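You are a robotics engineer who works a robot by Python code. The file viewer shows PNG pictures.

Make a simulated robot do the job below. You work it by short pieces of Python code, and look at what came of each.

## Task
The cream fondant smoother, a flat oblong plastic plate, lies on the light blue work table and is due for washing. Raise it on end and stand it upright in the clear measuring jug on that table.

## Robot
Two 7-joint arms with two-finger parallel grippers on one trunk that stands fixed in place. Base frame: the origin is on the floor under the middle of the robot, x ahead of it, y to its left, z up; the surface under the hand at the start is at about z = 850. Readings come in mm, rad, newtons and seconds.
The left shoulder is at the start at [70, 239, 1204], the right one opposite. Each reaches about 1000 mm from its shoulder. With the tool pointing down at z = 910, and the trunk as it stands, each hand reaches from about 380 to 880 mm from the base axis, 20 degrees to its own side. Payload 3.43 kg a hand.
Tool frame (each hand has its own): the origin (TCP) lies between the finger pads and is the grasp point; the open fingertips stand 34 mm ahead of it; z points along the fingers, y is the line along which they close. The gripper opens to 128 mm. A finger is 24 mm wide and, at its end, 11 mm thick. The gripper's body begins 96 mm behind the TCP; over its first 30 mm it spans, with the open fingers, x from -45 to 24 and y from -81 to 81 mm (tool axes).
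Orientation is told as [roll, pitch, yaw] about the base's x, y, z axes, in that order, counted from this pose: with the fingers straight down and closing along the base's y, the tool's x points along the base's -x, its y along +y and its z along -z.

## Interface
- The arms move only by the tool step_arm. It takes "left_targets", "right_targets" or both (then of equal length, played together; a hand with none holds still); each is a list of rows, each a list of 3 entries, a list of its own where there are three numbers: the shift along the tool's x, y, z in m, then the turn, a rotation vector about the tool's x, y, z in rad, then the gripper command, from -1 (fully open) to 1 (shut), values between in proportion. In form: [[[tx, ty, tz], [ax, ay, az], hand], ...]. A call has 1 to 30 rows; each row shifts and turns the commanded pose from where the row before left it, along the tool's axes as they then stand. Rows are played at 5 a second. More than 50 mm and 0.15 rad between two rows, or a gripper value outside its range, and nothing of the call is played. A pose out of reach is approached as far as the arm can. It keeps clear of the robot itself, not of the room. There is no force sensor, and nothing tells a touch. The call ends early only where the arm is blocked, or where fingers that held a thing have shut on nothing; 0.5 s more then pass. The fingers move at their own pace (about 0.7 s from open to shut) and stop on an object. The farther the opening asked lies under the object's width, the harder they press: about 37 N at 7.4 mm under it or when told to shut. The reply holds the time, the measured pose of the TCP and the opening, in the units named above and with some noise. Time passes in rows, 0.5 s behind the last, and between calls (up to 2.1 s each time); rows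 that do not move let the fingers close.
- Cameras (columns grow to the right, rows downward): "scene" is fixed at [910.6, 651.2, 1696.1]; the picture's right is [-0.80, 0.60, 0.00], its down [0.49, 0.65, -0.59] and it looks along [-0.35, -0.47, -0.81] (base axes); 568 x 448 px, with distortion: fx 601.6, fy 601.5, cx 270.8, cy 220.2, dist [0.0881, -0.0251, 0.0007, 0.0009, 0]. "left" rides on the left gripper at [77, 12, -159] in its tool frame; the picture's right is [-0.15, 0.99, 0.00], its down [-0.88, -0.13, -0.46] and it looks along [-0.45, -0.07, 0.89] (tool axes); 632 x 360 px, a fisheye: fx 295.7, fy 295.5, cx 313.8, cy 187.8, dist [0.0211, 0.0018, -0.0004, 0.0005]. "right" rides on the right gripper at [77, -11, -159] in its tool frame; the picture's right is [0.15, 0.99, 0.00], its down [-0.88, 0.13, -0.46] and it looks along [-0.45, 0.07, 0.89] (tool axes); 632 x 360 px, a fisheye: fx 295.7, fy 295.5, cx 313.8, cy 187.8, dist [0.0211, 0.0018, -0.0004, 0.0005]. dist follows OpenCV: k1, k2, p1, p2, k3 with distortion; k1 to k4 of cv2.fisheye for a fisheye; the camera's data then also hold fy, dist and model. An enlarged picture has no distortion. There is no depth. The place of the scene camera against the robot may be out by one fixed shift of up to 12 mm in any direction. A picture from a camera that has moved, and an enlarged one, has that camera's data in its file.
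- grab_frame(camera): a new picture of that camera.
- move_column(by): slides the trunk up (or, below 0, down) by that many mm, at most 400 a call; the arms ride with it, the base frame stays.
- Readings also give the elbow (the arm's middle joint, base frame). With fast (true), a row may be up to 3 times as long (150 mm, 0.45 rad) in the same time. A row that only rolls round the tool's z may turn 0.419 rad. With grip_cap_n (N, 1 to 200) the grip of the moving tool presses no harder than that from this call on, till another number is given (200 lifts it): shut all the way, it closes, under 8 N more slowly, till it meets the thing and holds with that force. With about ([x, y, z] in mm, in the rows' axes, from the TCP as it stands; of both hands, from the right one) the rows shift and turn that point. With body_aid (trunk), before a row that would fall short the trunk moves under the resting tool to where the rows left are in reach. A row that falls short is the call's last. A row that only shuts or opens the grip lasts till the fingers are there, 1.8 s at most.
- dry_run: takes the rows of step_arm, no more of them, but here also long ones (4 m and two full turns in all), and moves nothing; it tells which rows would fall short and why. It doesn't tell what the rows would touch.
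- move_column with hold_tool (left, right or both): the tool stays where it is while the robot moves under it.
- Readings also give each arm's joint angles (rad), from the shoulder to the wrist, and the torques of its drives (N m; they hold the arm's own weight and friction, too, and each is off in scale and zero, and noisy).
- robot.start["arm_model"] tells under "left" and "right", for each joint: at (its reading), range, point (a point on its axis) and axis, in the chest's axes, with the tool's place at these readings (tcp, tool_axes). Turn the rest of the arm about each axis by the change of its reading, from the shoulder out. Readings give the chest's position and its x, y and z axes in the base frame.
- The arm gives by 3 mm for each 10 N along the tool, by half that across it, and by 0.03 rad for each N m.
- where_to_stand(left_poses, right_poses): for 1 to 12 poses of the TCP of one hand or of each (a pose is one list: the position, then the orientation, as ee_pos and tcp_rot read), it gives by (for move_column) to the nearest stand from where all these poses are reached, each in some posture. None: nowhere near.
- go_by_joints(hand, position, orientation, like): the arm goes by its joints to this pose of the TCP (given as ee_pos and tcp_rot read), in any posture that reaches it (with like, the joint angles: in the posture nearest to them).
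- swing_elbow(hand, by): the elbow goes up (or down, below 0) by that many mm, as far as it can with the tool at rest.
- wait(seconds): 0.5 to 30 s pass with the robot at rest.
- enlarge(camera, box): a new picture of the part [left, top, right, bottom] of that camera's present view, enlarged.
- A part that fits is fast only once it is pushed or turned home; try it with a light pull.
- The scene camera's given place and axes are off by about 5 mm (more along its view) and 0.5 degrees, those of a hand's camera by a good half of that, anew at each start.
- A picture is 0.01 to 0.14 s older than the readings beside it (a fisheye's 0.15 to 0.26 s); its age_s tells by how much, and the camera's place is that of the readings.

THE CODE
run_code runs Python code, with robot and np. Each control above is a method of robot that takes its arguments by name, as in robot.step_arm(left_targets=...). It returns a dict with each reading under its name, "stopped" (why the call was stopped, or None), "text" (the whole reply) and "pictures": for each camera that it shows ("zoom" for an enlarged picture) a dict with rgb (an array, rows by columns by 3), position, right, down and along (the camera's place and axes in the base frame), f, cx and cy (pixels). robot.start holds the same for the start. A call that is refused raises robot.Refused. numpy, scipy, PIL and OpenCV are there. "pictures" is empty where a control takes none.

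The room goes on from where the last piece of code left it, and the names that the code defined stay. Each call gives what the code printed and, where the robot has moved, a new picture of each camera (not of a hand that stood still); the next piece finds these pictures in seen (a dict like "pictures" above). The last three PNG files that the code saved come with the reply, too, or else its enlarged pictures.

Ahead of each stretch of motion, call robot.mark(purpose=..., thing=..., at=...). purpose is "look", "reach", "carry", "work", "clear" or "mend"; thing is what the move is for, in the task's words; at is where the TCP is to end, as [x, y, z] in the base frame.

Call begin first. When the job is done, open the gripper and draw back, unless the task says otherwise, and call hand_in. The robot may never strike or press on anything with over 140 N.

Request:
begin()

```text
The code runs in /workdir/runs/start0.
t: 0.0
left_ee_pos: [428.3, 485.9, 1078.3]
left_tcp_rot: [0.002, 0.002, 0.0]
left_opening: 128.1
left_joint angles: [1.0, 1.365, -0.565, 2.1, 1.702, -2.009, 0.707]
left_joint torques: [9.71, 9.35, 5.33, -0.6, 0.16, -0.17, 0.08]
left_elbow: [173.1, 655.2, 1173.5]
right_ee_pos: [641.7, 101.0, 1140.0]
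right_tcp_rot: [-0.002, 0.002, -0.001]
right_opening: 127.9
right_joint angles: [1.641, -0.077, -1.134, 1.126, 1.44, -1.986, 1.192]
right_joint torques: [27.93, 0.32, 8.3, 0.43, -0.34, -0.06, -0.11]
right_elbow: [493.2, -178.1, 1246.9]
trunk travel left (down, up): [-684.0, 256.0]
chest position: [5.4, 3.6, 1203.9]
chest axes: [[1.0, -0.0004, -0.0038], [0.0004, 1.0, -0.0024], [0.0038, 0.0024, 1.0]]
at 0 s; pictures: scene, right, left
```

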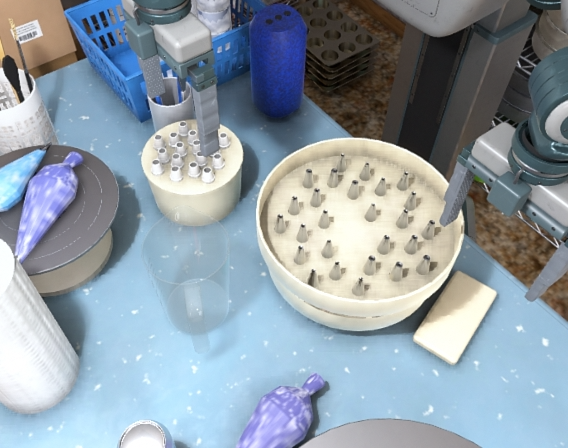

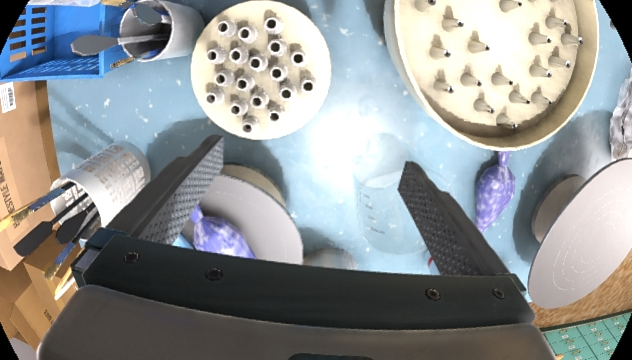

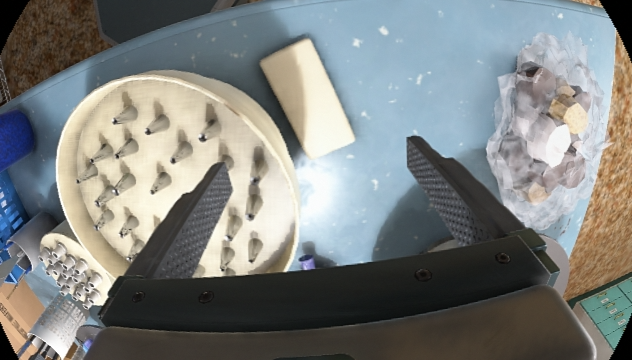

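```python
import cv2, json
from PIL import Image
print(robot.start.keys())
for k,v in robot.start.items():
    if k not in('pictures',): print(k, v)
for c,p in robot.start['pictures'].items():
    print(c,{k:(v if k!='rgb' else v.shape) for k,v in p.items()})
z1=robot.enlarge(camera='scene',box=[390,250,520,380])['pictures']
z2=robot.enlarge(camera='scene',box=[110,190,280,380])['pictures']
z3=robot.enlarge(camera='left',box=[230,20,390,180])['pictures']
for z in (z1,z2,z3):
    for c,p in z.items():
        print(c,{k:(v if k!='rgb' else v.shape) for k,v in p.items()})
```

```text
dict_keys(['stopped', 'text', 't', 'left_ee_pos', 'left_tcp_rot', 'left_opening', 'left_joint angles', 'left_joint torques', 'left_elbow', 'right_ee_pos', 'right_tcp_rot', 'right_opening', 'right_joint angles', 'right_joint torques', 'right_elbow', 'trunk travel left (down, up)', 'chest position', 'chest axes', 'pictures', 'arm_model'])
stopped None
text t: 0.0
left_ee_pos: [428.3, 485.9, 1078.3]
left_tcp_rot: [0.002, 0.002, 0.0]
left_opening: 128.1
left_joint angles: [1.0, 1.365, -0.565, 2.1, 1.702, -2.009, 0.707]
left_joint torques: [9.71, 9.35, 5.33, -0.6, 0.16, -0.17, 0.08]
left_elbow: [173.1, 655.2, 1173.5]
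right_ee_pos: [641.7, 101.0, 1140.0]
right_tcp_rot: [-0.002, 0.002, -0.001]
right_opening: 127.9
right_joint angles: [1.641, -0.077, -1.134, 1.126, 1.44, -1.986, 1.192]
right_joint torques: [27.93, 0.32, 8.3, 0.43, -0.34, -0.06, -0.11]
right_elbow: [493.2, -178.1, 1246.9]
trunk travel left (down, up): [-684.0, 256.0]
chest position: [5.4, 3.6, 1203.9]
chest axes: [[1.0, -0.0004, -0.0038], [0.0004, 1.0, -0.0024], [0.0038, 0.0024, 1.0]]
t 0.0
left_ee_pos [428.3, 485.9, 1078.3]
left_tcp_rot [0.002, 0.002, 0.0]
left_opening 128.1
left_joint angles [1.0, 1.365, -0.565, 2.1, 1.702, -2.009, 0.707]
left_joint torques [9.71, 9.35, 5.33, -0.6, 0.16, -0.17, 0.08]
left_elbow [173.1, 655.2, 1173.5]
right_ee_pos [641.7, 101.0, 1140.0]
right_tcp_rot [-0.002, 0.002, -0.001]
right_opening 127.9
right_joint angles [1.641, -0.077, -1.134, 1.126, 1.44, -1.986, 1.192]
right_joint torques [27.93, 0.32, 8.3, 0.43, -0.34, -0.06, -0.11]
right_elbow [493.2, -178.1, 1246.9]
trunk travel left (down, up) [-684.0, 256.0]
chest position [5.4, 3.6, 1203.9]
chest axes [[1.0, -0.0004, -0.0038], [0.0004, 1.0, -0.0024], [0.0038, 0.0024, 1.0]]
arm_model {'left': {'at': [1.00077, 1.36502, -0.56461, 2.09963, 1.7017, -2.00957, 0.70633], 'range': [[-1.15192, 2.96706], [-0.40143, 2.56563], [-2.56563, 2.56563], [0.03491, 2.51327], [-2.86234, 2.86234], [-2.00713, 2.00713], [-3.00197, 3.00197]], 'point': [[65.4, 160.4, 1.0], [65.4, 236.5, 1.2], [87.6, 362.4, -12.6], [168.5, 652.4, -30.7], [262.0, 614.7, 19.4], [419.0, 479.8, 117.0], [419.4, 480.0, 62.0]], 'axis': [[0.0, -1.0, -0.0024], [0.5365, -0.002, 0.8439], [-0.1725, -0.9792, 0.1073], [0.4107, -0.1705, -0.8957], [-0.686, 0.5893, -0.4268], [-0.6491, -0.7607, -0.0071], [-0.0062, -0.004, 1.0]], 'slides': [False, False, False, False, False, False, False], 'tcp': [420.5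, 480.8, -119.0], 'tool_axes': [[-1.0, 0.0001, -0.0062], [0.0001, 1.0, 0.004], [0.0062, 0.004, -1.0]]}, 'right': {'at': [1.64043, -0.07767, -1.13481, 1.12661, 1.44077, -1.98653, 1.19189], 'range': [[-1.15192, 2.96706], [-0.40143, 2.56563], [-2.56563, 2.56563], [0.03491, 2.51327], [-2.86234, 2.86234], [-2.00713, 2.00713], [-3.00197, 3.00197]], 'point': [[65.4, -166.2, 0.2], [65.4, -242.3, 0.0], [193.2, -232.4, 9.5], [488.1, -179.7, 45.1], [555.0, -98.7, 85.5], [631.9, 95.4, 179.1], [632.3, 95.6, 124.1]], 'axis': [[0.0, -1.0, -0.0024], [0.0734, 0.0024, -0.9973], [0.9943, 0.0774, 0.0734], [-0.0339, -0.4233, 0.9054], [0.3361, 0.8483, 0.4092], [0.9289, -0.3703, 0.0049], [0.0067, 0.0036, -1.0]], 'slides': [False, False, False, False, False, False, False], 'tcp': [633.5, 96.3, -56.9], 'tool_axes': [[-1.0, 0.0004, -0.0067], [0.0003, 1.0, 0.0036], [0.0067, 0.0036, -1.0]]}}
scene {'position': array([ 910.6,  651.2, 1696.1]), 'right': array([-0.7994,  0.6008,  0.    ]), 'down': array([ 0.4851,  0.6454, -0.5901]), 'along': array([-0.3545, -0.4717, -0.8073]), 'f': 601.6, 'cx': 270.8, 'cy': 220.2, 'fy': 601.5, 'dist': array([ 0.0881, -0.0251,  0.0007,  0.0009,  0.    ]), 'model': 'radial', 'age_s': 0.088, 'rgb': (448, 568, 3)}
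right {'position': array([ 565.7,   90.6, 1298.9]), 'right': array([-0.1463,  0.9892, -0.0015]), 'down': array([0.8808, 0.131 , 0.455 ]), 'along': array([ 0.4504,  0.0652, -0.8905]), 'f': 295.7, 'cx': 313.8, 'cy': 187.8, 'fy': 295.5, 'dist': array([ 0.0211,  0.0018, -0.0004,  0.0005]), 'model': 'fisheye', 'age_s': 0.192, 'rgb': (360, 632, 3)}
left {'position': array([ 352.8,  496.4, 1237.1]), 'right': array([ 1.460e-01,  9.892e-01, -7.000e-04]), 'down': array([ 0.8812, -0.1297,  0.4546]), 'along': array([ 0.4496, -0.067 , -0.8907]), 'f': 295.7, 'cx': 313.8, 'cy': 187.8, 'fy': 295.5, 'dist': array([ 0.0211,  0.0018, -0.0004,  0.0005]), 'model': 'fisheye', 'age_s': 0.224, 'rgb': (360, 632, 3)}
zoom {'position': array([ 910.6,  651.2, 1696.1]), 'right': array([-0.7994,  0.6008,  0.    ]), 'down': array([ 0.4851,  0.6454, -0.5901]), 'along': array([-0.3545, -0.4717, -0.8073]), 'f': 2084.8, 'cx': -345.7, 'cy': -101.7, 'age_s': 0.088, 'rgb': (447, 568, 3)}
zoom {'position': array([ 910.6,  651.2, 1696.1]), 'right': array([-0.7994,  0.6008,  0.    ]), 'down': array([ 0.4851,  0.6454, -0.5901]), 'along': array([-0.3545, -0.4717, -0.8073]), 'f': 1422.0, 'cx': 462.0, 'cy': 71.3, 'age_s': 0.088, 'rgb': (447, 568, 3)}
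zoom {'position': array([ 352.8,  496.4, 1237.1]), 'right': array([ 1.460e-01,  9.892e-01, -7.000e-04]), 'down': array([ 0.8812, -0.1297,  0.4546]), 'along': array([ 0.4496, -0.067 , -0.8907]), 'f': 1011.1, 'cx': 331.4, 'cy': 658.5, 'age_s': 0.224, 'rgb': (632, 632, 3)}
at 0 s; pictures: 002_zoom.png, 003_zoom.png, 004_zoom.png
```

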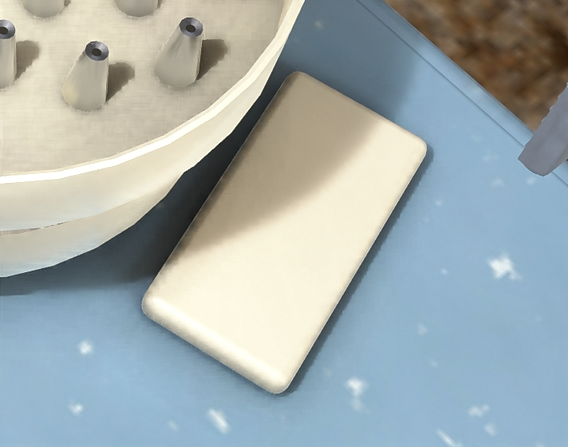

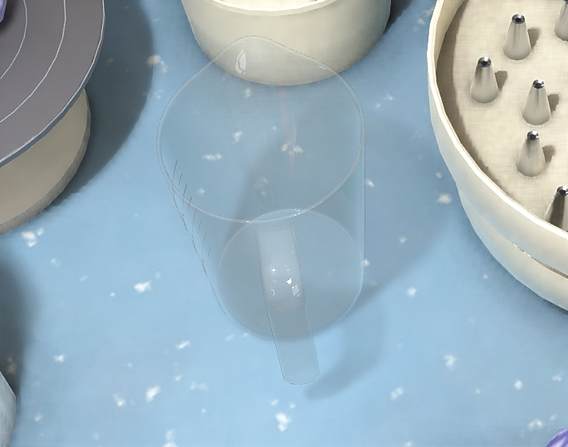

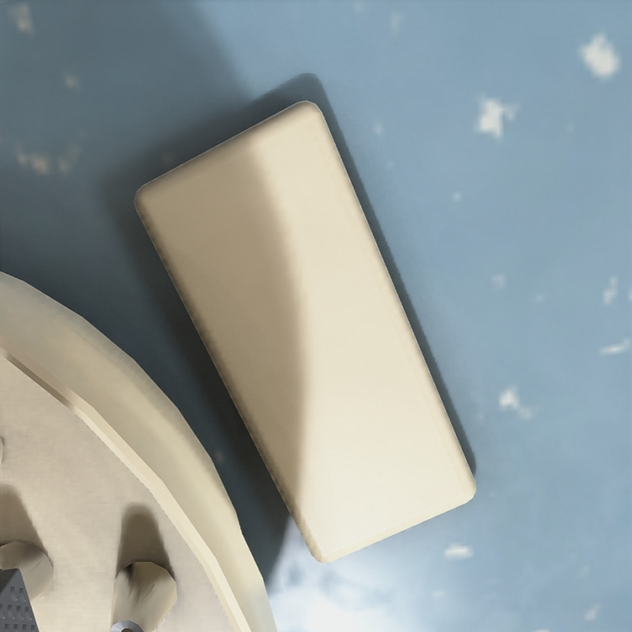

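```python
from scipy.spatial.transform import Rotation as Rot
def ray(p,uv):
    uv=np.array(uv,float).reshape(-1,1,2)
    K=np.array([[p['f'],0,p['cx']],[0,p.get('fy',p['f']),p['cy']],[0,0,1]])
    m=p.get('model')
    if m=='fisheye': n=cv2.fisheye.undistortPoints(uv,K,np.array(p['dist']))
    elif m=='radial': n=cv2.undistortPoints(uv,K,np.array(p['dist']))
    else: n=cv2.undistortPoints(uv,K,None)
    n=n.reshape(-1,2)
    d=n[:,:1]*p['right']+n[:,1:]*p['down']+p['along']
    return d/np.linalg.norm(d,axis=1,keepdims=True)
def onz(p,uv,z):
    d=ray(p,uv); o=np.array(p['position'])
    return o+d*((z-o[2])/d[:,2:3])
def proj(p,P):
    P=np.array(P,float).reshape(-1,3)-p['position']
    c=np.stack([P@p['right'],P@p['down'],P@p['along']],1)
    K=np.array([[p['f'],0,p['cx']],[0,p.get('fy',p['f']),p['cy']],[0,0,1]])
    m=p.get('model')
    if m=='fisheye': uv,_=cv2.fisheye.projectPoints(c.reshape(-1,1,3),np.zeros(3),np.zeros(3),K,np.array(p['dist']))
    else: uv,_=cv2.projectPoints(c,np.zeros(3),np.zeros(3),K,np.array(p['dist']) if m=='radial' else None)
    return uv.reshape(-1,2)
def tri(*obs):
    A=np.zeros((3,3));b=np.zeros(3);L=[]
    for p,uv in obs:
        d=ray(p,uv)[0];M=np.eye(3)-np.outer(d,d);A+=M;b+=M@p['position'];L.append((M,p['position']))
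    X=np.linalg.solve(A,b)
    return X,[float(np.linalg.norm(M@(X-o))) for M,o in L]
np.set_printoptions(precision=1,suppress=True)
S0=robot.start['pictures']
Z1,Z2,Z3=z1['zoom'],z2['zoom'],z3['zoom']
a=[(294,67),(432,145),(282,398),(138,308)]
b=[(131,192),(315,96),(480,494),(320,566)]
for u,v in zip(a,b): print(tri((Z1,u),(Z3,v)))
print('specks')
for u,v in [((503,266),(491,116)),((356,386),(458,551)),((422,331),(510,400))]: print(tri((Z1,u),(Z3,v)))
for z in (850,860,865):
    print(z);print(onz(Z1,a,z));print(onz(Z3,b,z))
for c in S0:
    Image.fromarray(S0[c]['rgb']).resize((S0[c]['rgb'].shape[1]*2,S0[c]['rgb'].shape[0]*2),Image.LANCZOS).save(f'{c}_big.png')
```

```text
(array([358.1, 422.5, 853.4]), [2.9833763655578363, 2.983376365557866])
(array([339.3, 489.9, 855.5]), [2.939726280487863, 2.9397262804877373])
(array([484.1, 533.1, 852.9]), [3.0121860209768245, 3.012186020976545])
(array([504.5, 466.4, 853.5]), [2.7315759329445575, 2.7315759329445433])
specks
(array([353.9, 548.3, 844.8]), [3.2076321375166543, 3.2076321375163217])
(array([484. , 536.6, 899.7]), [15.128956612763869, 15.128956612763949])
(array([437.6, 547.6, 892.1]), [3.0398712153364844, 3.039871215336614])
850
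[[355.9 418.5 850. ]
 [336.4 486.  850. ]
 [483.5 529.8 850. ]
 [503.1 462.9 850. ]]
[[357.8 424.9 850. ]
 [338.2 492.7 850. ]
 [484.3 536.3 850. ]
 [505.3 468.9 850. ]]
860
[[362.5 421.3 860. ]
 [343.1 488.  860. ]
 [488.5 531.2 860. ]
 [507.9 465.1 860. ]]
[[357.6 426.8 860. ]
 [338.6 492.8 860. ]
 [480.9 535.3 860. ]
 [501.4 469.6 860. ]]
865
[[365.8 422.7 865. ]
 [346.5 489.  865. ]
 [491.1 532.  865. ]
 [510.3 466.2 865. ]]
[[357.6 427.7 865. ]
 [338.8 492.9 865. ]
 [479.2 534.8 865. ]
 [499.4 469.9 865. ]]
at 0 s; pictures: scene_big.png, right_big.png, left_big.png
```

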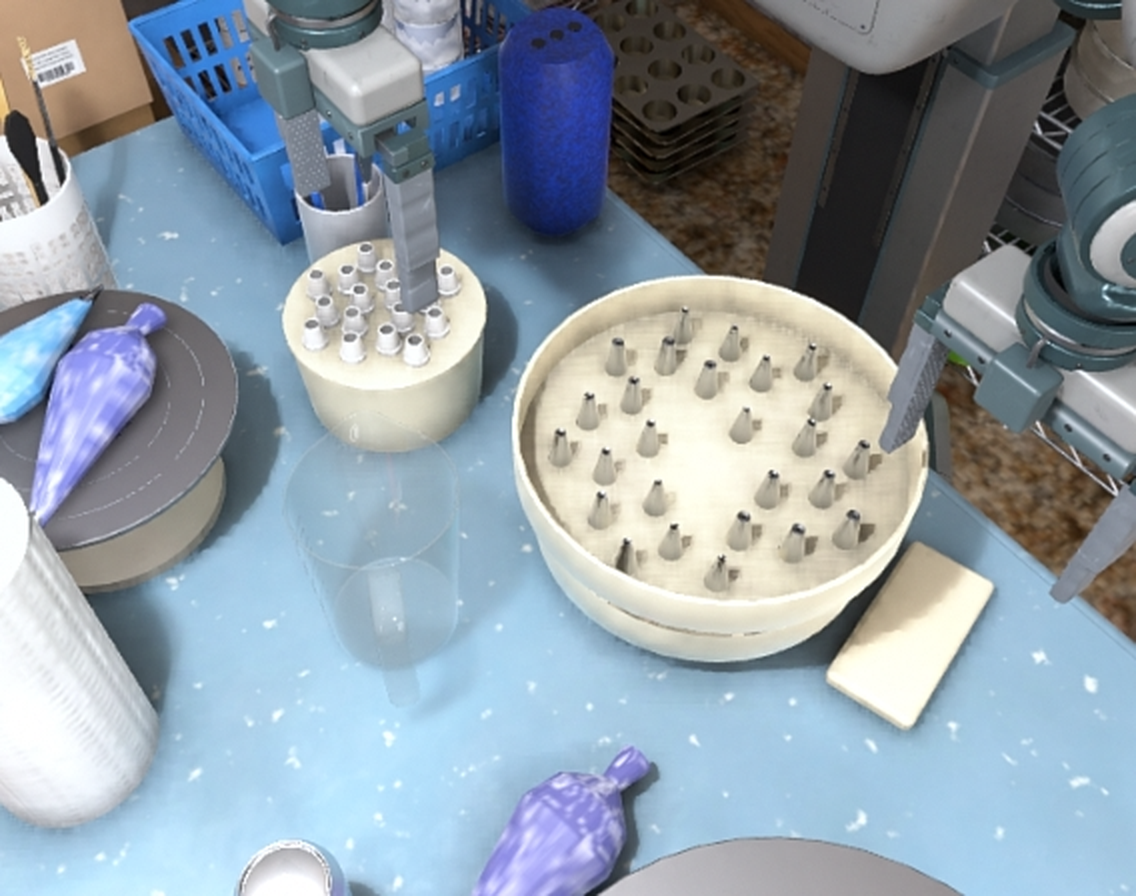

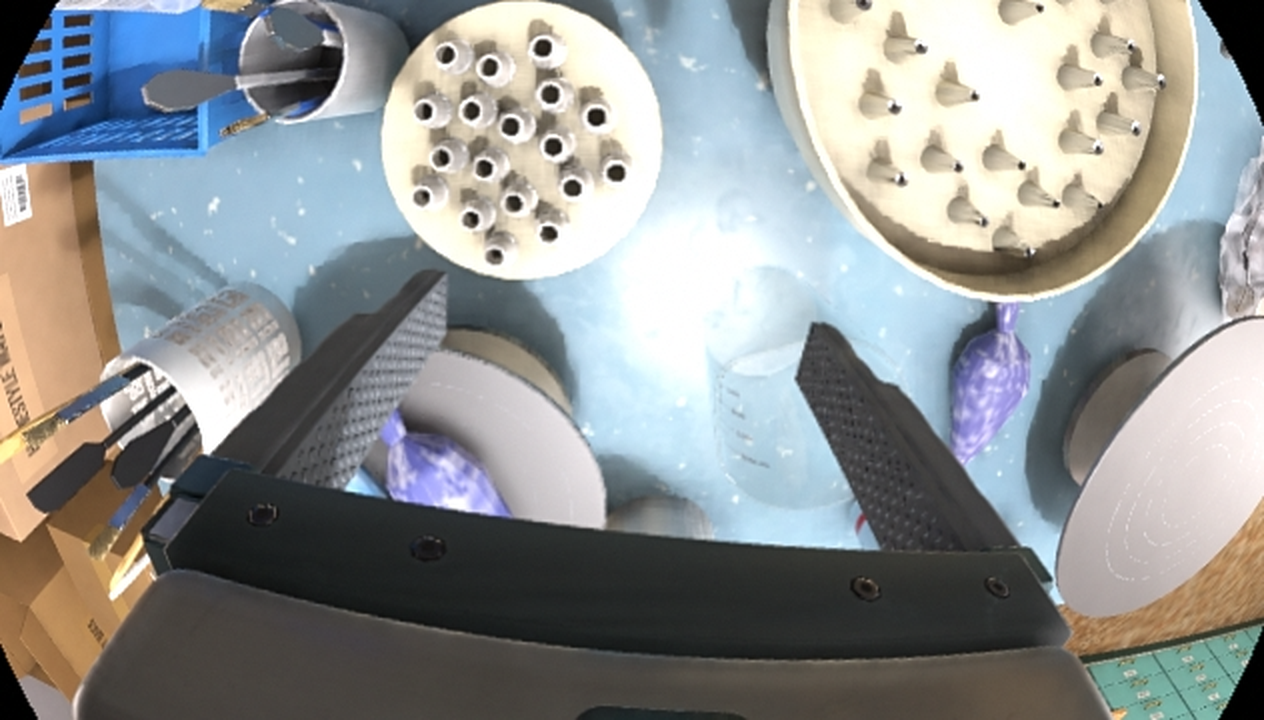

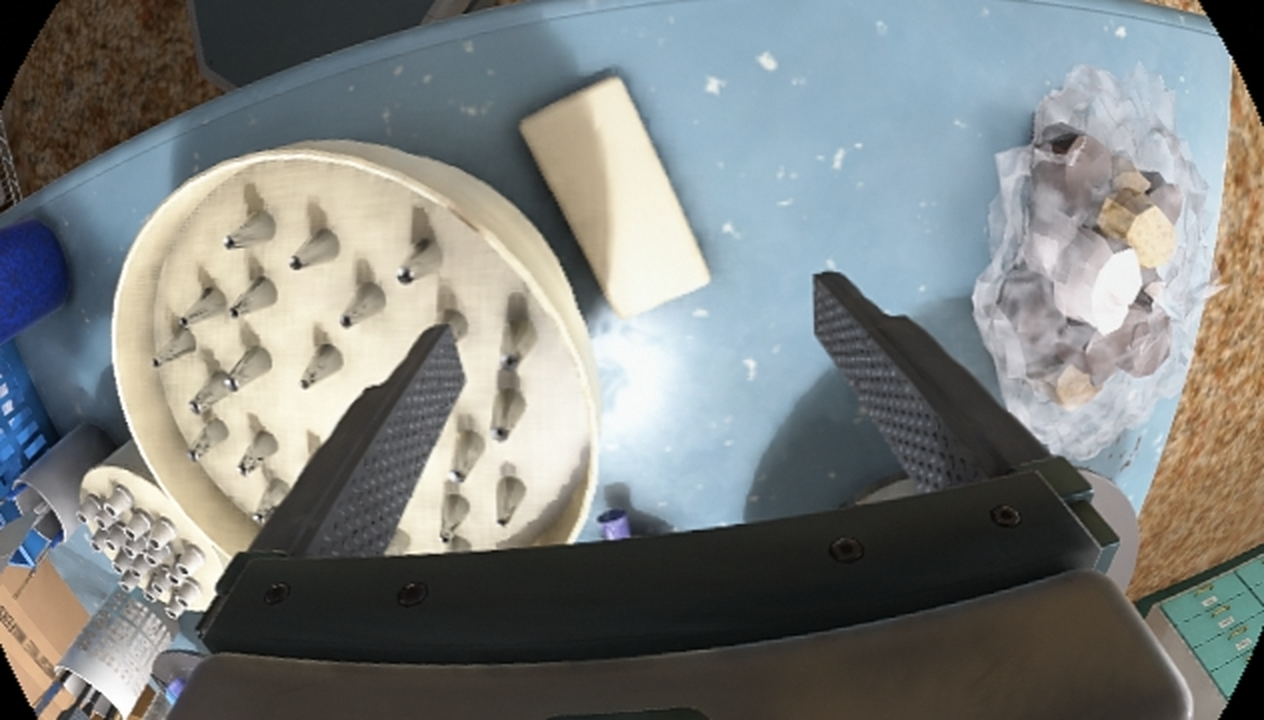

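```python
J1=robot.enlarge(camera='scene',box=[130,195,245,295])['pictures']['zoom']
J2=robot.enlarge(camera='scene',box=[140,265,250,360])['pictures']['zoom']
J3=robot.enlarge(camera='right',box=[330,120,480,270])['pictures']['zoom']
def enh(p,name,s=2,clip=4):
    lab=cv2.cvtColor(p['rgb'],cv2.COLOR_RGB2LAB)
    lab[...,0]=cv2.createCLAHE(clip,(4,4)).apply(lab[...,0])
    im=cv2.resize(cv2.cvtColor(lab,cv2.COLOR_LAB2RGB),None,fx=s,fy=s,interpolation=cv2.INTER_CUBIC)
    if name: Image.fromarray(im).save(name)
    return im
enh(J1,'j1.png');enh(J2,'j2.png');enh(J3,'j3.png');
```

```text
at 0 s; pictures: j1.png, j2.png, j3.png
```

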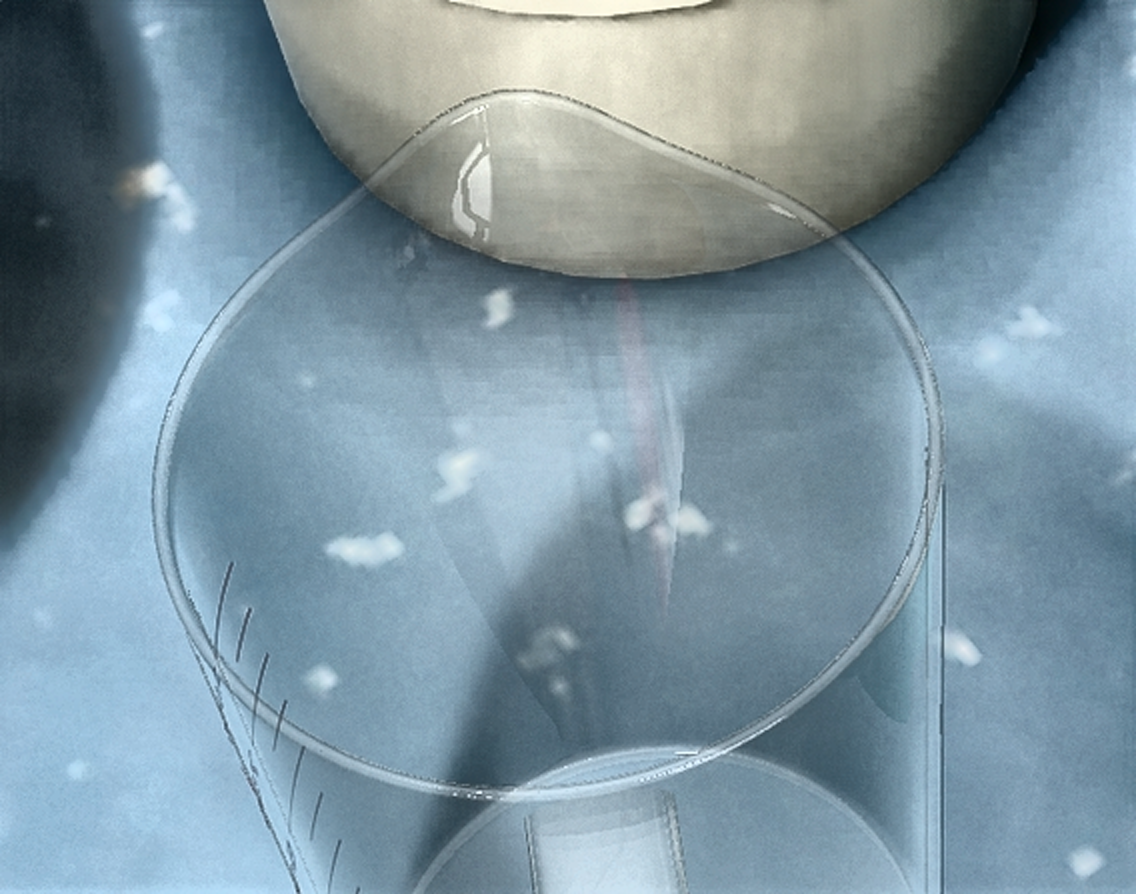

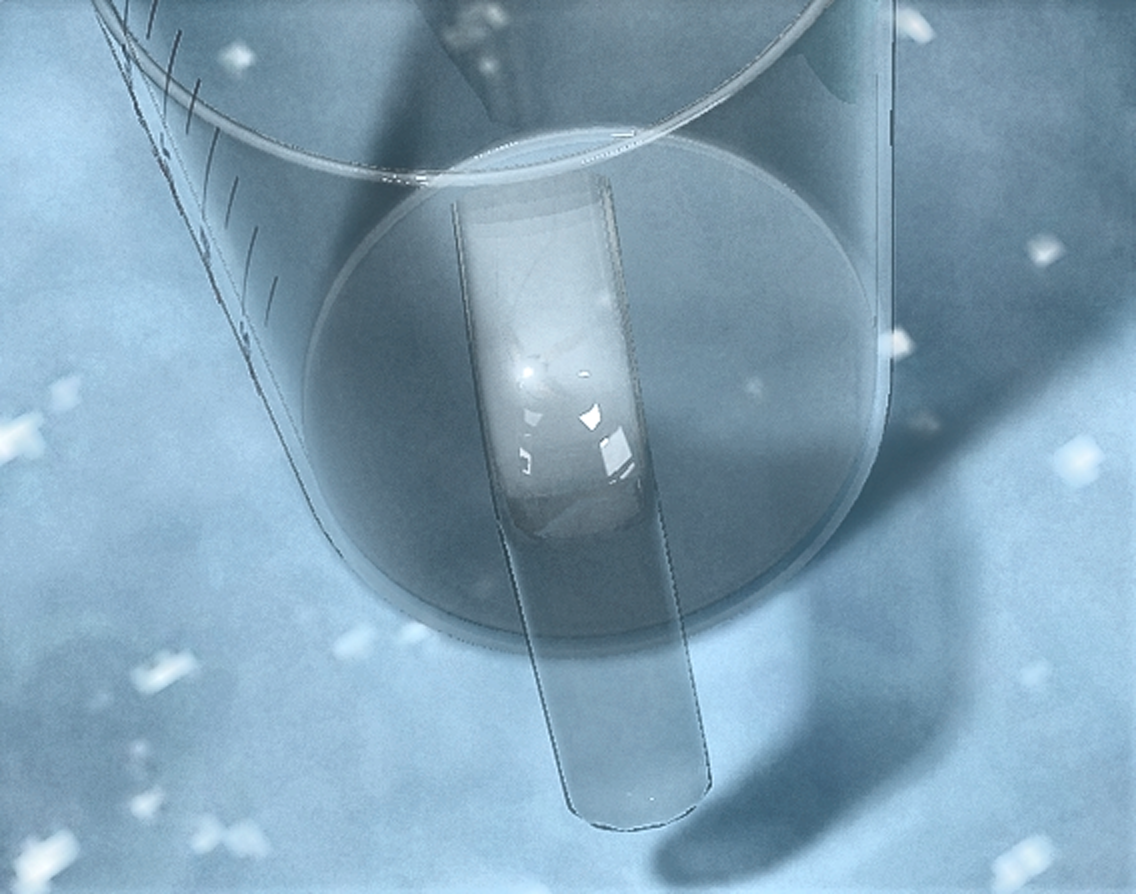

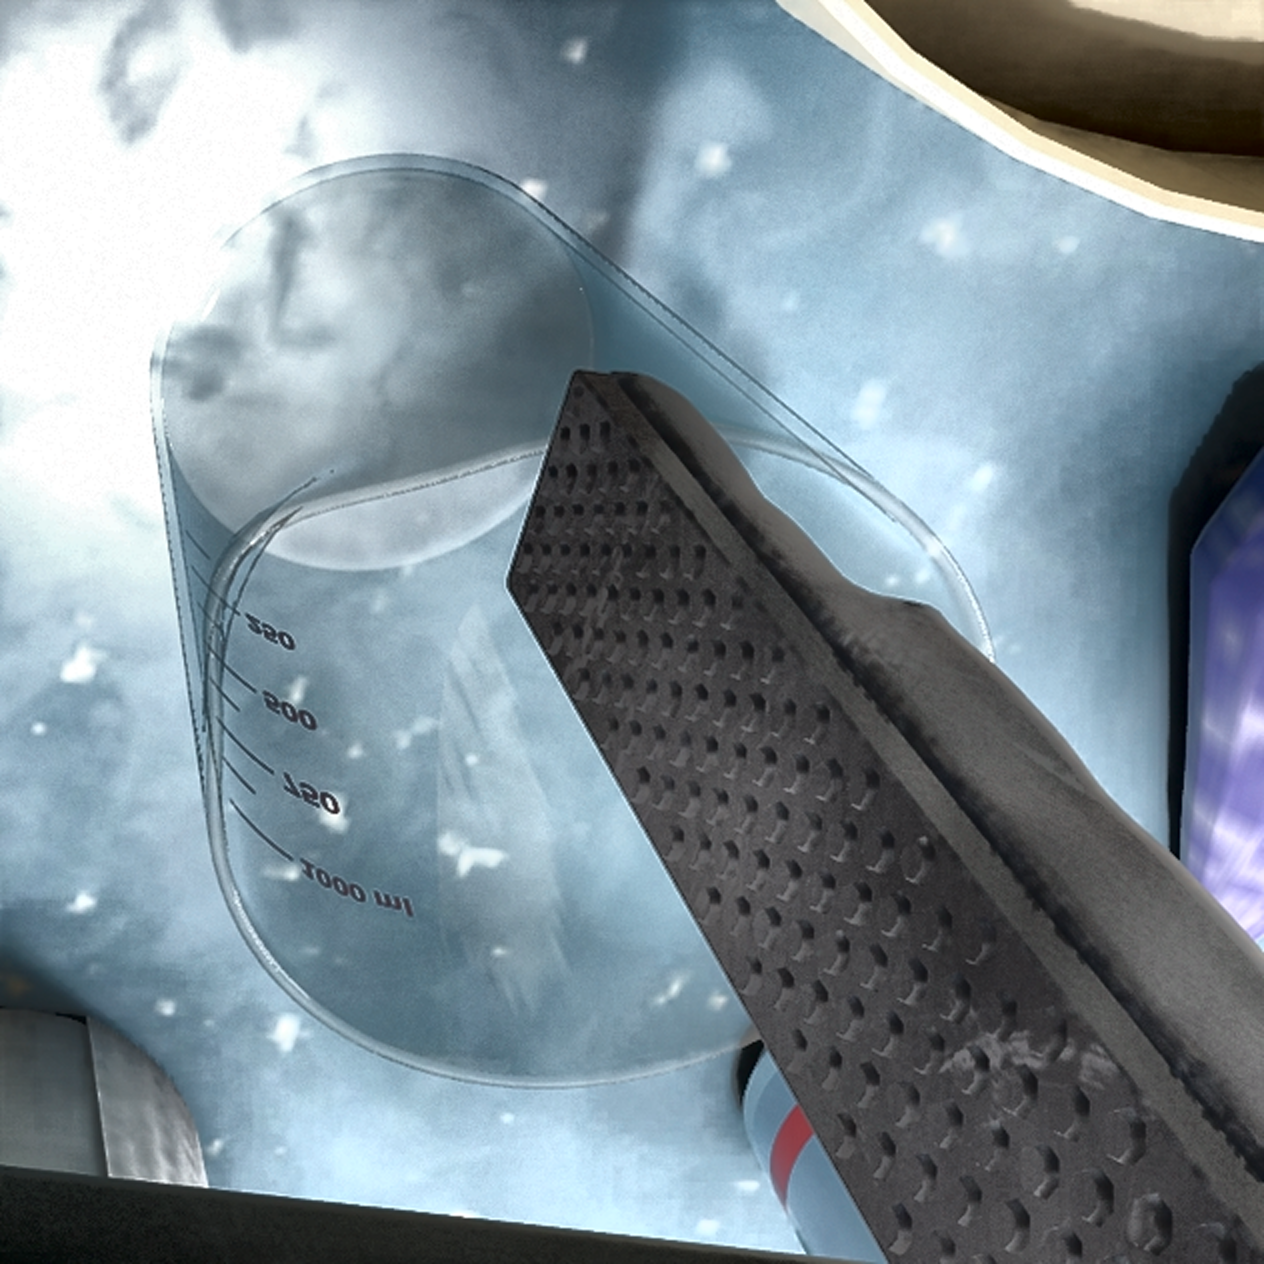

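```python
from scipy.optimize import least_squares
def circ(P):
    P=np.array(P)[:,:2];A=np.c_[2*P,np.ones(len(P))];s=np.linalg.lstsq(A,(P**2).sum(1),rcond=None)[0]
    r=np.sqrt(s[2]+s[0]**2+s[1]**2);return np.array([s[0],s[1],r,np.std(np.linalg.norm(P-s[:2],axis=1))])
rimS=np.array([(153,500),(175,600),(240,700),(350,772),(480,799),(620,790),(750,740),(860,655),(925,545),(944,430),(915,320),(170,400),(215,318)])/2
rimR=np.array([(212,850),(240,935),(320,1025),(430,1075),(550,1089),(680,1070),(740,1045),(740,428),(850,465),(935,530),(985,620)])/2
botS=np.array([(303,400),(330,290),(420,190),(590,127),(720,152),(820,220),(873,320),(855,470),(780,565),(560,636),(400,585),(325,500)])/2
botR=np.array([(163,380),(230,245),(400,169),(520,205),(585,300),(592,350),(500,520),(360,571),(240,535),(180,460)])/2
for z in (970,980,990,1000,1010,1020): print(z,circ(onz(J1,rimS,z)),circ(onz(J3,rimR,z)))
for z in (840,845,850,855,860): print(z,circ(onz(J2,botS,z)),circ(onz(J3,botR,z)))
print('specks')
for u,v in [((J2,(1044/2,250/2)),(J3,(575/2,50/2))),((J2,(1078/2,459/2)),(J3,(713/2,160/2))),((J2,(897/2,343/2)),(J3,(533/2,192/2))),((J2,(165/2,671/2)),(J3,(415/2,735/2)))]:
    print(tri(u,v))
tubS=np.array([(513,420),(530,360),(590,305),(690,276),(790,292),(870,345),(928,450),(905,520),(840,580),(730,605),(620,585),(545,520)])/2
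tubL=np.array([(112,330),(130,250),(185,180),(270,150),(360,165),(450,205),(540,290),(590,400),(592,490),(125,420),(170,500)])/2
tubR=np.array([(787,40),(800,130),(850,210),(930,275),(1020,302),(1100,270),(1170,180),(1197,70)])/2
for z in (930,940,950,960,970,980,990): print(z,circ(onz(S0['scene'],tubS,z)),circ(onz(S0['left'],tubL,z)),circ(onz(S0['right'],tubR,z)))
E1=robot.enlarge(camera='scene',box=[405,310,485,373])['pictures']['zoom']
E2=robot.enlarge(camera='scene',box=[330,200,560,400])['pictures']['zoom']
E3=robot.enlarge(camera='left',box=[180,0,440,260])['pictures']['zoom']
enh(E1,'e1.png',clip=2);enh(E2,'e2.png',clip=2);enh(E3,'e3.png',clip=2);
```

```text
970 [718.2 190.3  63.9   0.2] [755.9 249.1  70.8   0.3]
980 [720.9 196.6  63.    0.2] [750.1 244.3  68.7   0.3]
990 [723.5 203.   62.1   0.2] [744.3 239.5  66.5   0.3]
1000 [726.2 209.3  61.2   0.2] [738.6 234.7  64.4   0.3]
1010 [728.8 215.7  60.4   0.2] [732.8 229.8  62.2   0.3]
1020 [731.5 222.   59.5   0.2] [727.  225.   60.    0.3]
840 [728.6 214.4  48.4   0.3] [732.7 229.5  48.9   0.4]
845 [729.6 217.   48.1   0.3] [730.8 227.9  48.3   0.4]
850 [730.7 219.5  47.8   0.3] [729.  226.4  47.8   0.4]
855 [731.8 222.1  47.5   0.3] [727.2 224.9  47.3   0.4]
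860 [732.8 224.6  47.3   0.3] [725.4 223.4  46.7   0.4]
specks
(array([653.7, 247.1, 850.3]), [2.956301919474088, 2.956301919474193])
(array([672.1, 282.8, 850.7]), [3.082825506722756, 3.082825506722714])
(array([684.2, 247. , 850.8]), [2.69843669606418, 2.6984366960640616])
(array([811.1, 243.7, 877.7]), [9.112358521977622, 9.112358521977656])
930 [455.5 274.1 161.7   1.9] [525.7 257.2 191.4   1.1] [467.1 354.1 182.5   2.4]
940 [461.5 279.1 159.6   1.8] [520.1 264.9 185.2   1.1] [469.8 347.  177.6   2.3]
950 [467.4 284.  157.5   1.8] [514.5 272.7 179.    1.1] [472.4 339.9 172.6   2.3]
960 [473.4 288.9 155.4   1.8] [508.8 280.5 172.7   1. ] [475.1 332.7 167.7   2.2]
970 [479.3 293.8 153.3   1.8] [503.2 288.3 166.5   1. ] [477.8 325.6 162.7   2.1]
980 [485.2 298.7 151.2   1.7] [497.6 296.1 160.3   1. ] [480.5 318.4 157.8   2.1]
990 [491.2 303.7 149.1   1.7] [491.9 303.9 154.    0.9] [483.1 311.3 152.8   2. ]
at 0 s; pictures: e1.png, e2.png, e3.png
```

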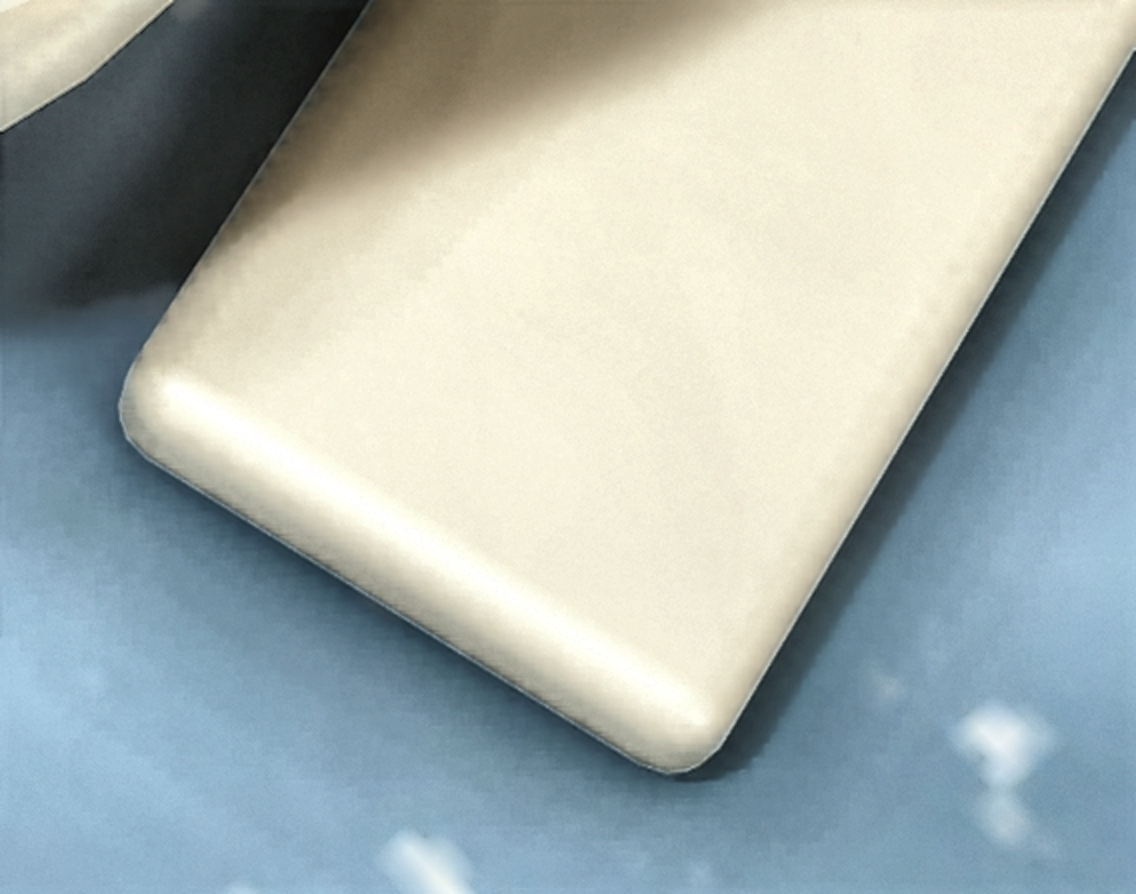

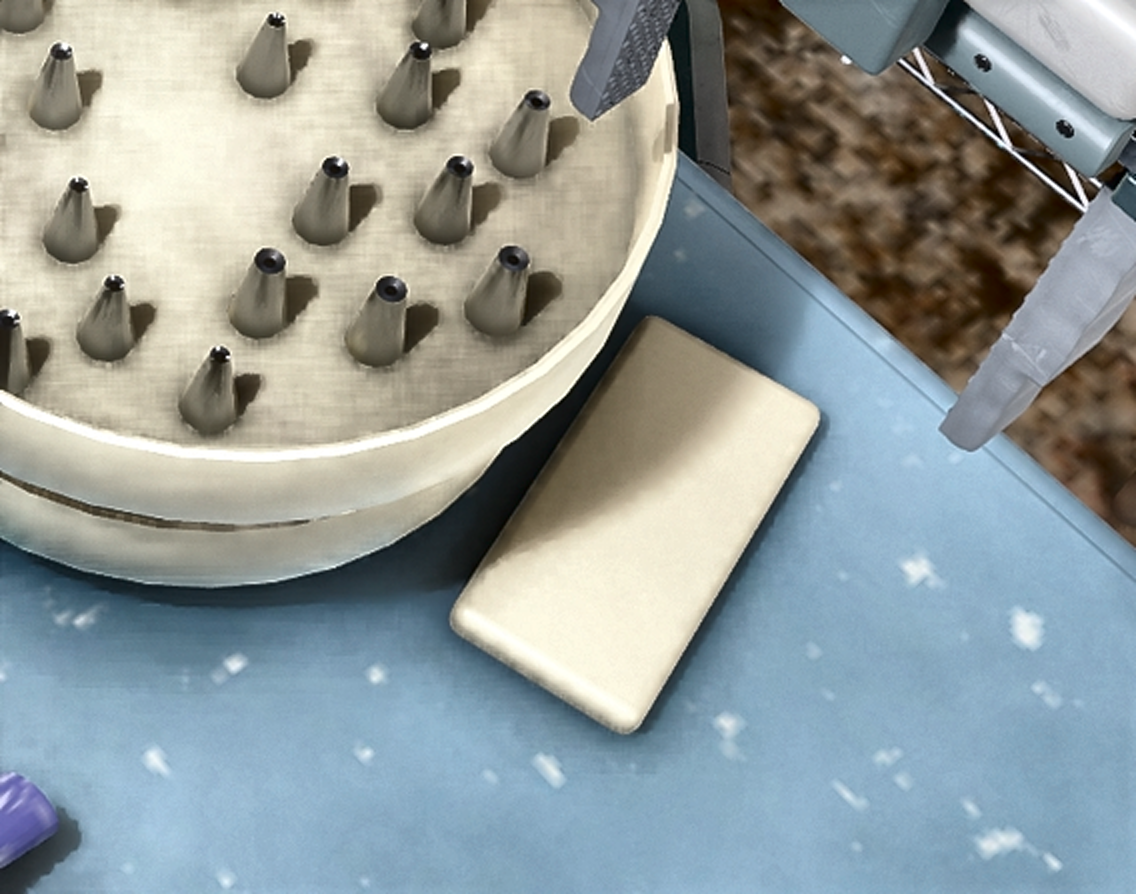

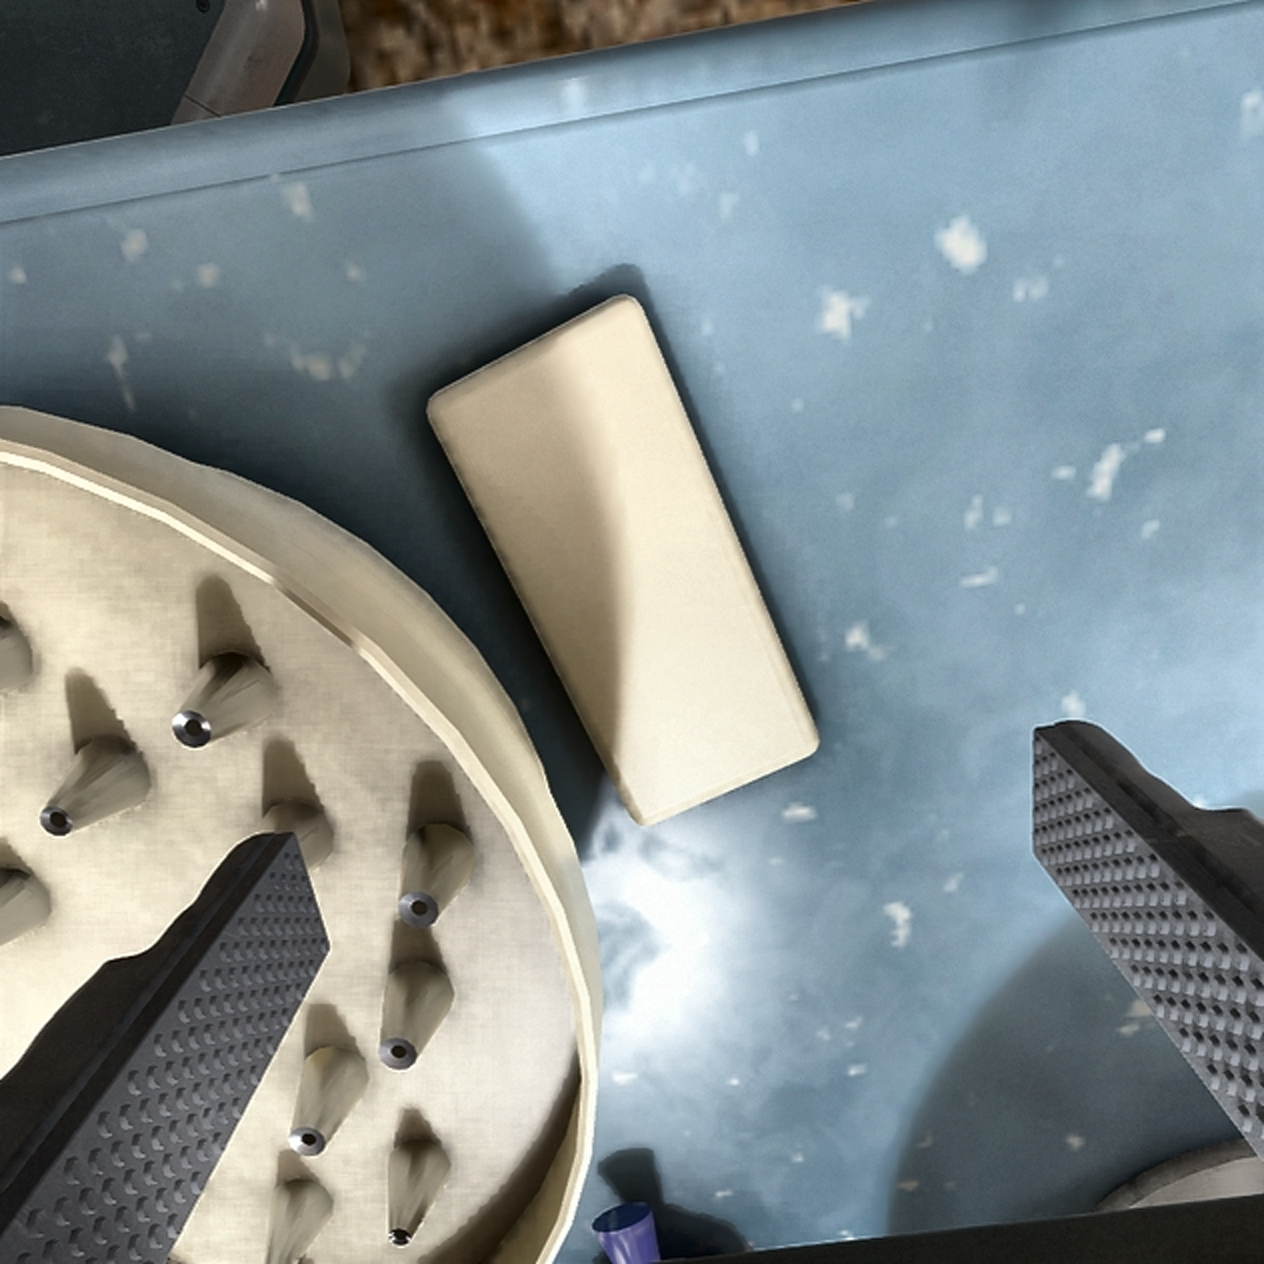

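```python
R0=np.diag([-1.,1,-1])
def Rof(rpy): return Rot.from_euler('xyz',rpy).as_matrix()@R0
def rpyof(R): return Rot.from_matrix(R@R0.T).as_euler('xyz')
st=robot.start
pL=np.array(st['left_ee_pos']);RL=Rof(st['left_tcp_rot'])
def ontool_y(p,uv,y,pT,RT):
    d=ray(p,uv)@RT;o=(p['position']-pT)@RT
    return o+d*((y-o[1])/d[:,1:2])
print('left finger',ontool_y(E3,np.array([(293,833),(329,947),(157,1262),(0,1195),(240,1110),(150,1010)])/2,-64,pL,RL))
print('right finger',ontool_y(E3,np.array([(1035,728),(1033,850),(1262,1152),(1150,1005),(1262,980),(1150,850)])/2,64,pL,RL))
print('table edge',onz(E3,np.array([(0,222),(640,115),(1262,3),(0,157),(850,2)])/2,850))
print('specks')
for u,v in [((917,571),(838,312)),((1026,628),(962,243)),((728,724),(857,637)),((548,769),(798,812)),((1000,843),(1106,472)),((692,208),(299,200)),((236,664),(624,1077)),((849,793),(980,578))]:
    print(tri((E2,np.array(u)/2),(E3,np.array(v)/2)), onz(E2,np.array(u)/2,850),onz(E3,np.array(v)/2,850))
print('tub base',circ(onz(S0['scene'],np.array([(560,590),(600,625),(660,652),(720,661),(780,650),(830,622)])/2,850)))
# fingertips as seen by the scene camera
tips=np.array([[x,y,34] for y in(-64,64) for x in(-12,12)])
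print(proj(E2,pL+tips@RL.T)*2)
B1=robot.enlarge(camera='scene',box=[340,0,568,200])['pictures']['zoom']
B2=robot.enlarge(camera='scene',box=[420,120,568,310])['pictures']['zoom']
B3=robot.enlarge(camera='scene',box=[100,0,260,170])['pictures']['zoom']
enh(B1,'b1.png',clip=2);enh(B2,'b2.png',clip=2);enh(B3,'b3.png',clip=2);
```

```text
left finger [[  8.3 -64.   32.3]
 [-14.8 -64.   32.6]
 [-14.4 -64.  -50.8]
 [ 11.1 -64.  -68.6]
 [-14.6 -64.  -19.1]
 [ 10.  -64.  -31.4]]
right finger [[ 10.7  64.   26.5]
 [-11.6  64.   27.5]
 [-10.6  64.  -57.9]
 [-11.1  64.  -26.1]
 [  8.7  64.  -54.2]
 [ 10.2  64.  -23.5]]
table edge [[295.3 316.5 850. ]
 [297.1 500.7 850. ]
 [296.9 667.6 850. ]
 [280.5 322.7 850. ]
 [280.8 559.5 850. ]]
specks
(array([354.1, 548.6, 843.2]), [3.5431209584460714, 3.5431209584457504]) [[360.1 546.2 850. ]] [[352.7 551.  850. ]]
(array([342. , 585.1, 845.2]), [3.7848103346077893, 3.784810334607943]) [[347.4 582.2 850. ]] [[340.5 587.4 850. ]]
(array([450.4, 547.6, 845.6]), [3.2902593794592345, 3.2902593794595765]) [[453.9 545.1 850. ]] [[448.4 550.1 850. ]]
(array([509.8, 522.6, 845.1]), [3.166112978397132, 3.1661129783968422]) [[512.8 520.3 850. ]] [[507.  525.3 850. ]]
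(array([410.7, 628. , 846.4]), [3.48238027901718, 3.4823802790171436]) [[414.8 625.1 850. ]] [[408.7 630.1 850. ]]
(array([301.3, 396.9, 838.5]), [2.5166330674463104, 2.5166330674462913]) [[309.3 397.8 850. ]] [[302.6 402.3 850. ]]
(array([584.9, 446.6, 888.5]), [4.901906670792049, 4.901906670792092]) [[569.5 431.6 850. ]] [[609.1 446.5 850. ]]
(array([437.1, 587.9, 847. ]), [3.7024854715115065, 3.702485471511476]) [[440.5 584.8 850. ]] [[435.2 590.7 850. ]]
tub base [470.9 287.3 144.9   0.4]
[[ 621.8  119.7]
 [ 677.6   80.3]
 [ 969.1  423.7]
 [1025.4  377.7]]
at 0 s; pictures: b1.png, b2.png, b3.png
```

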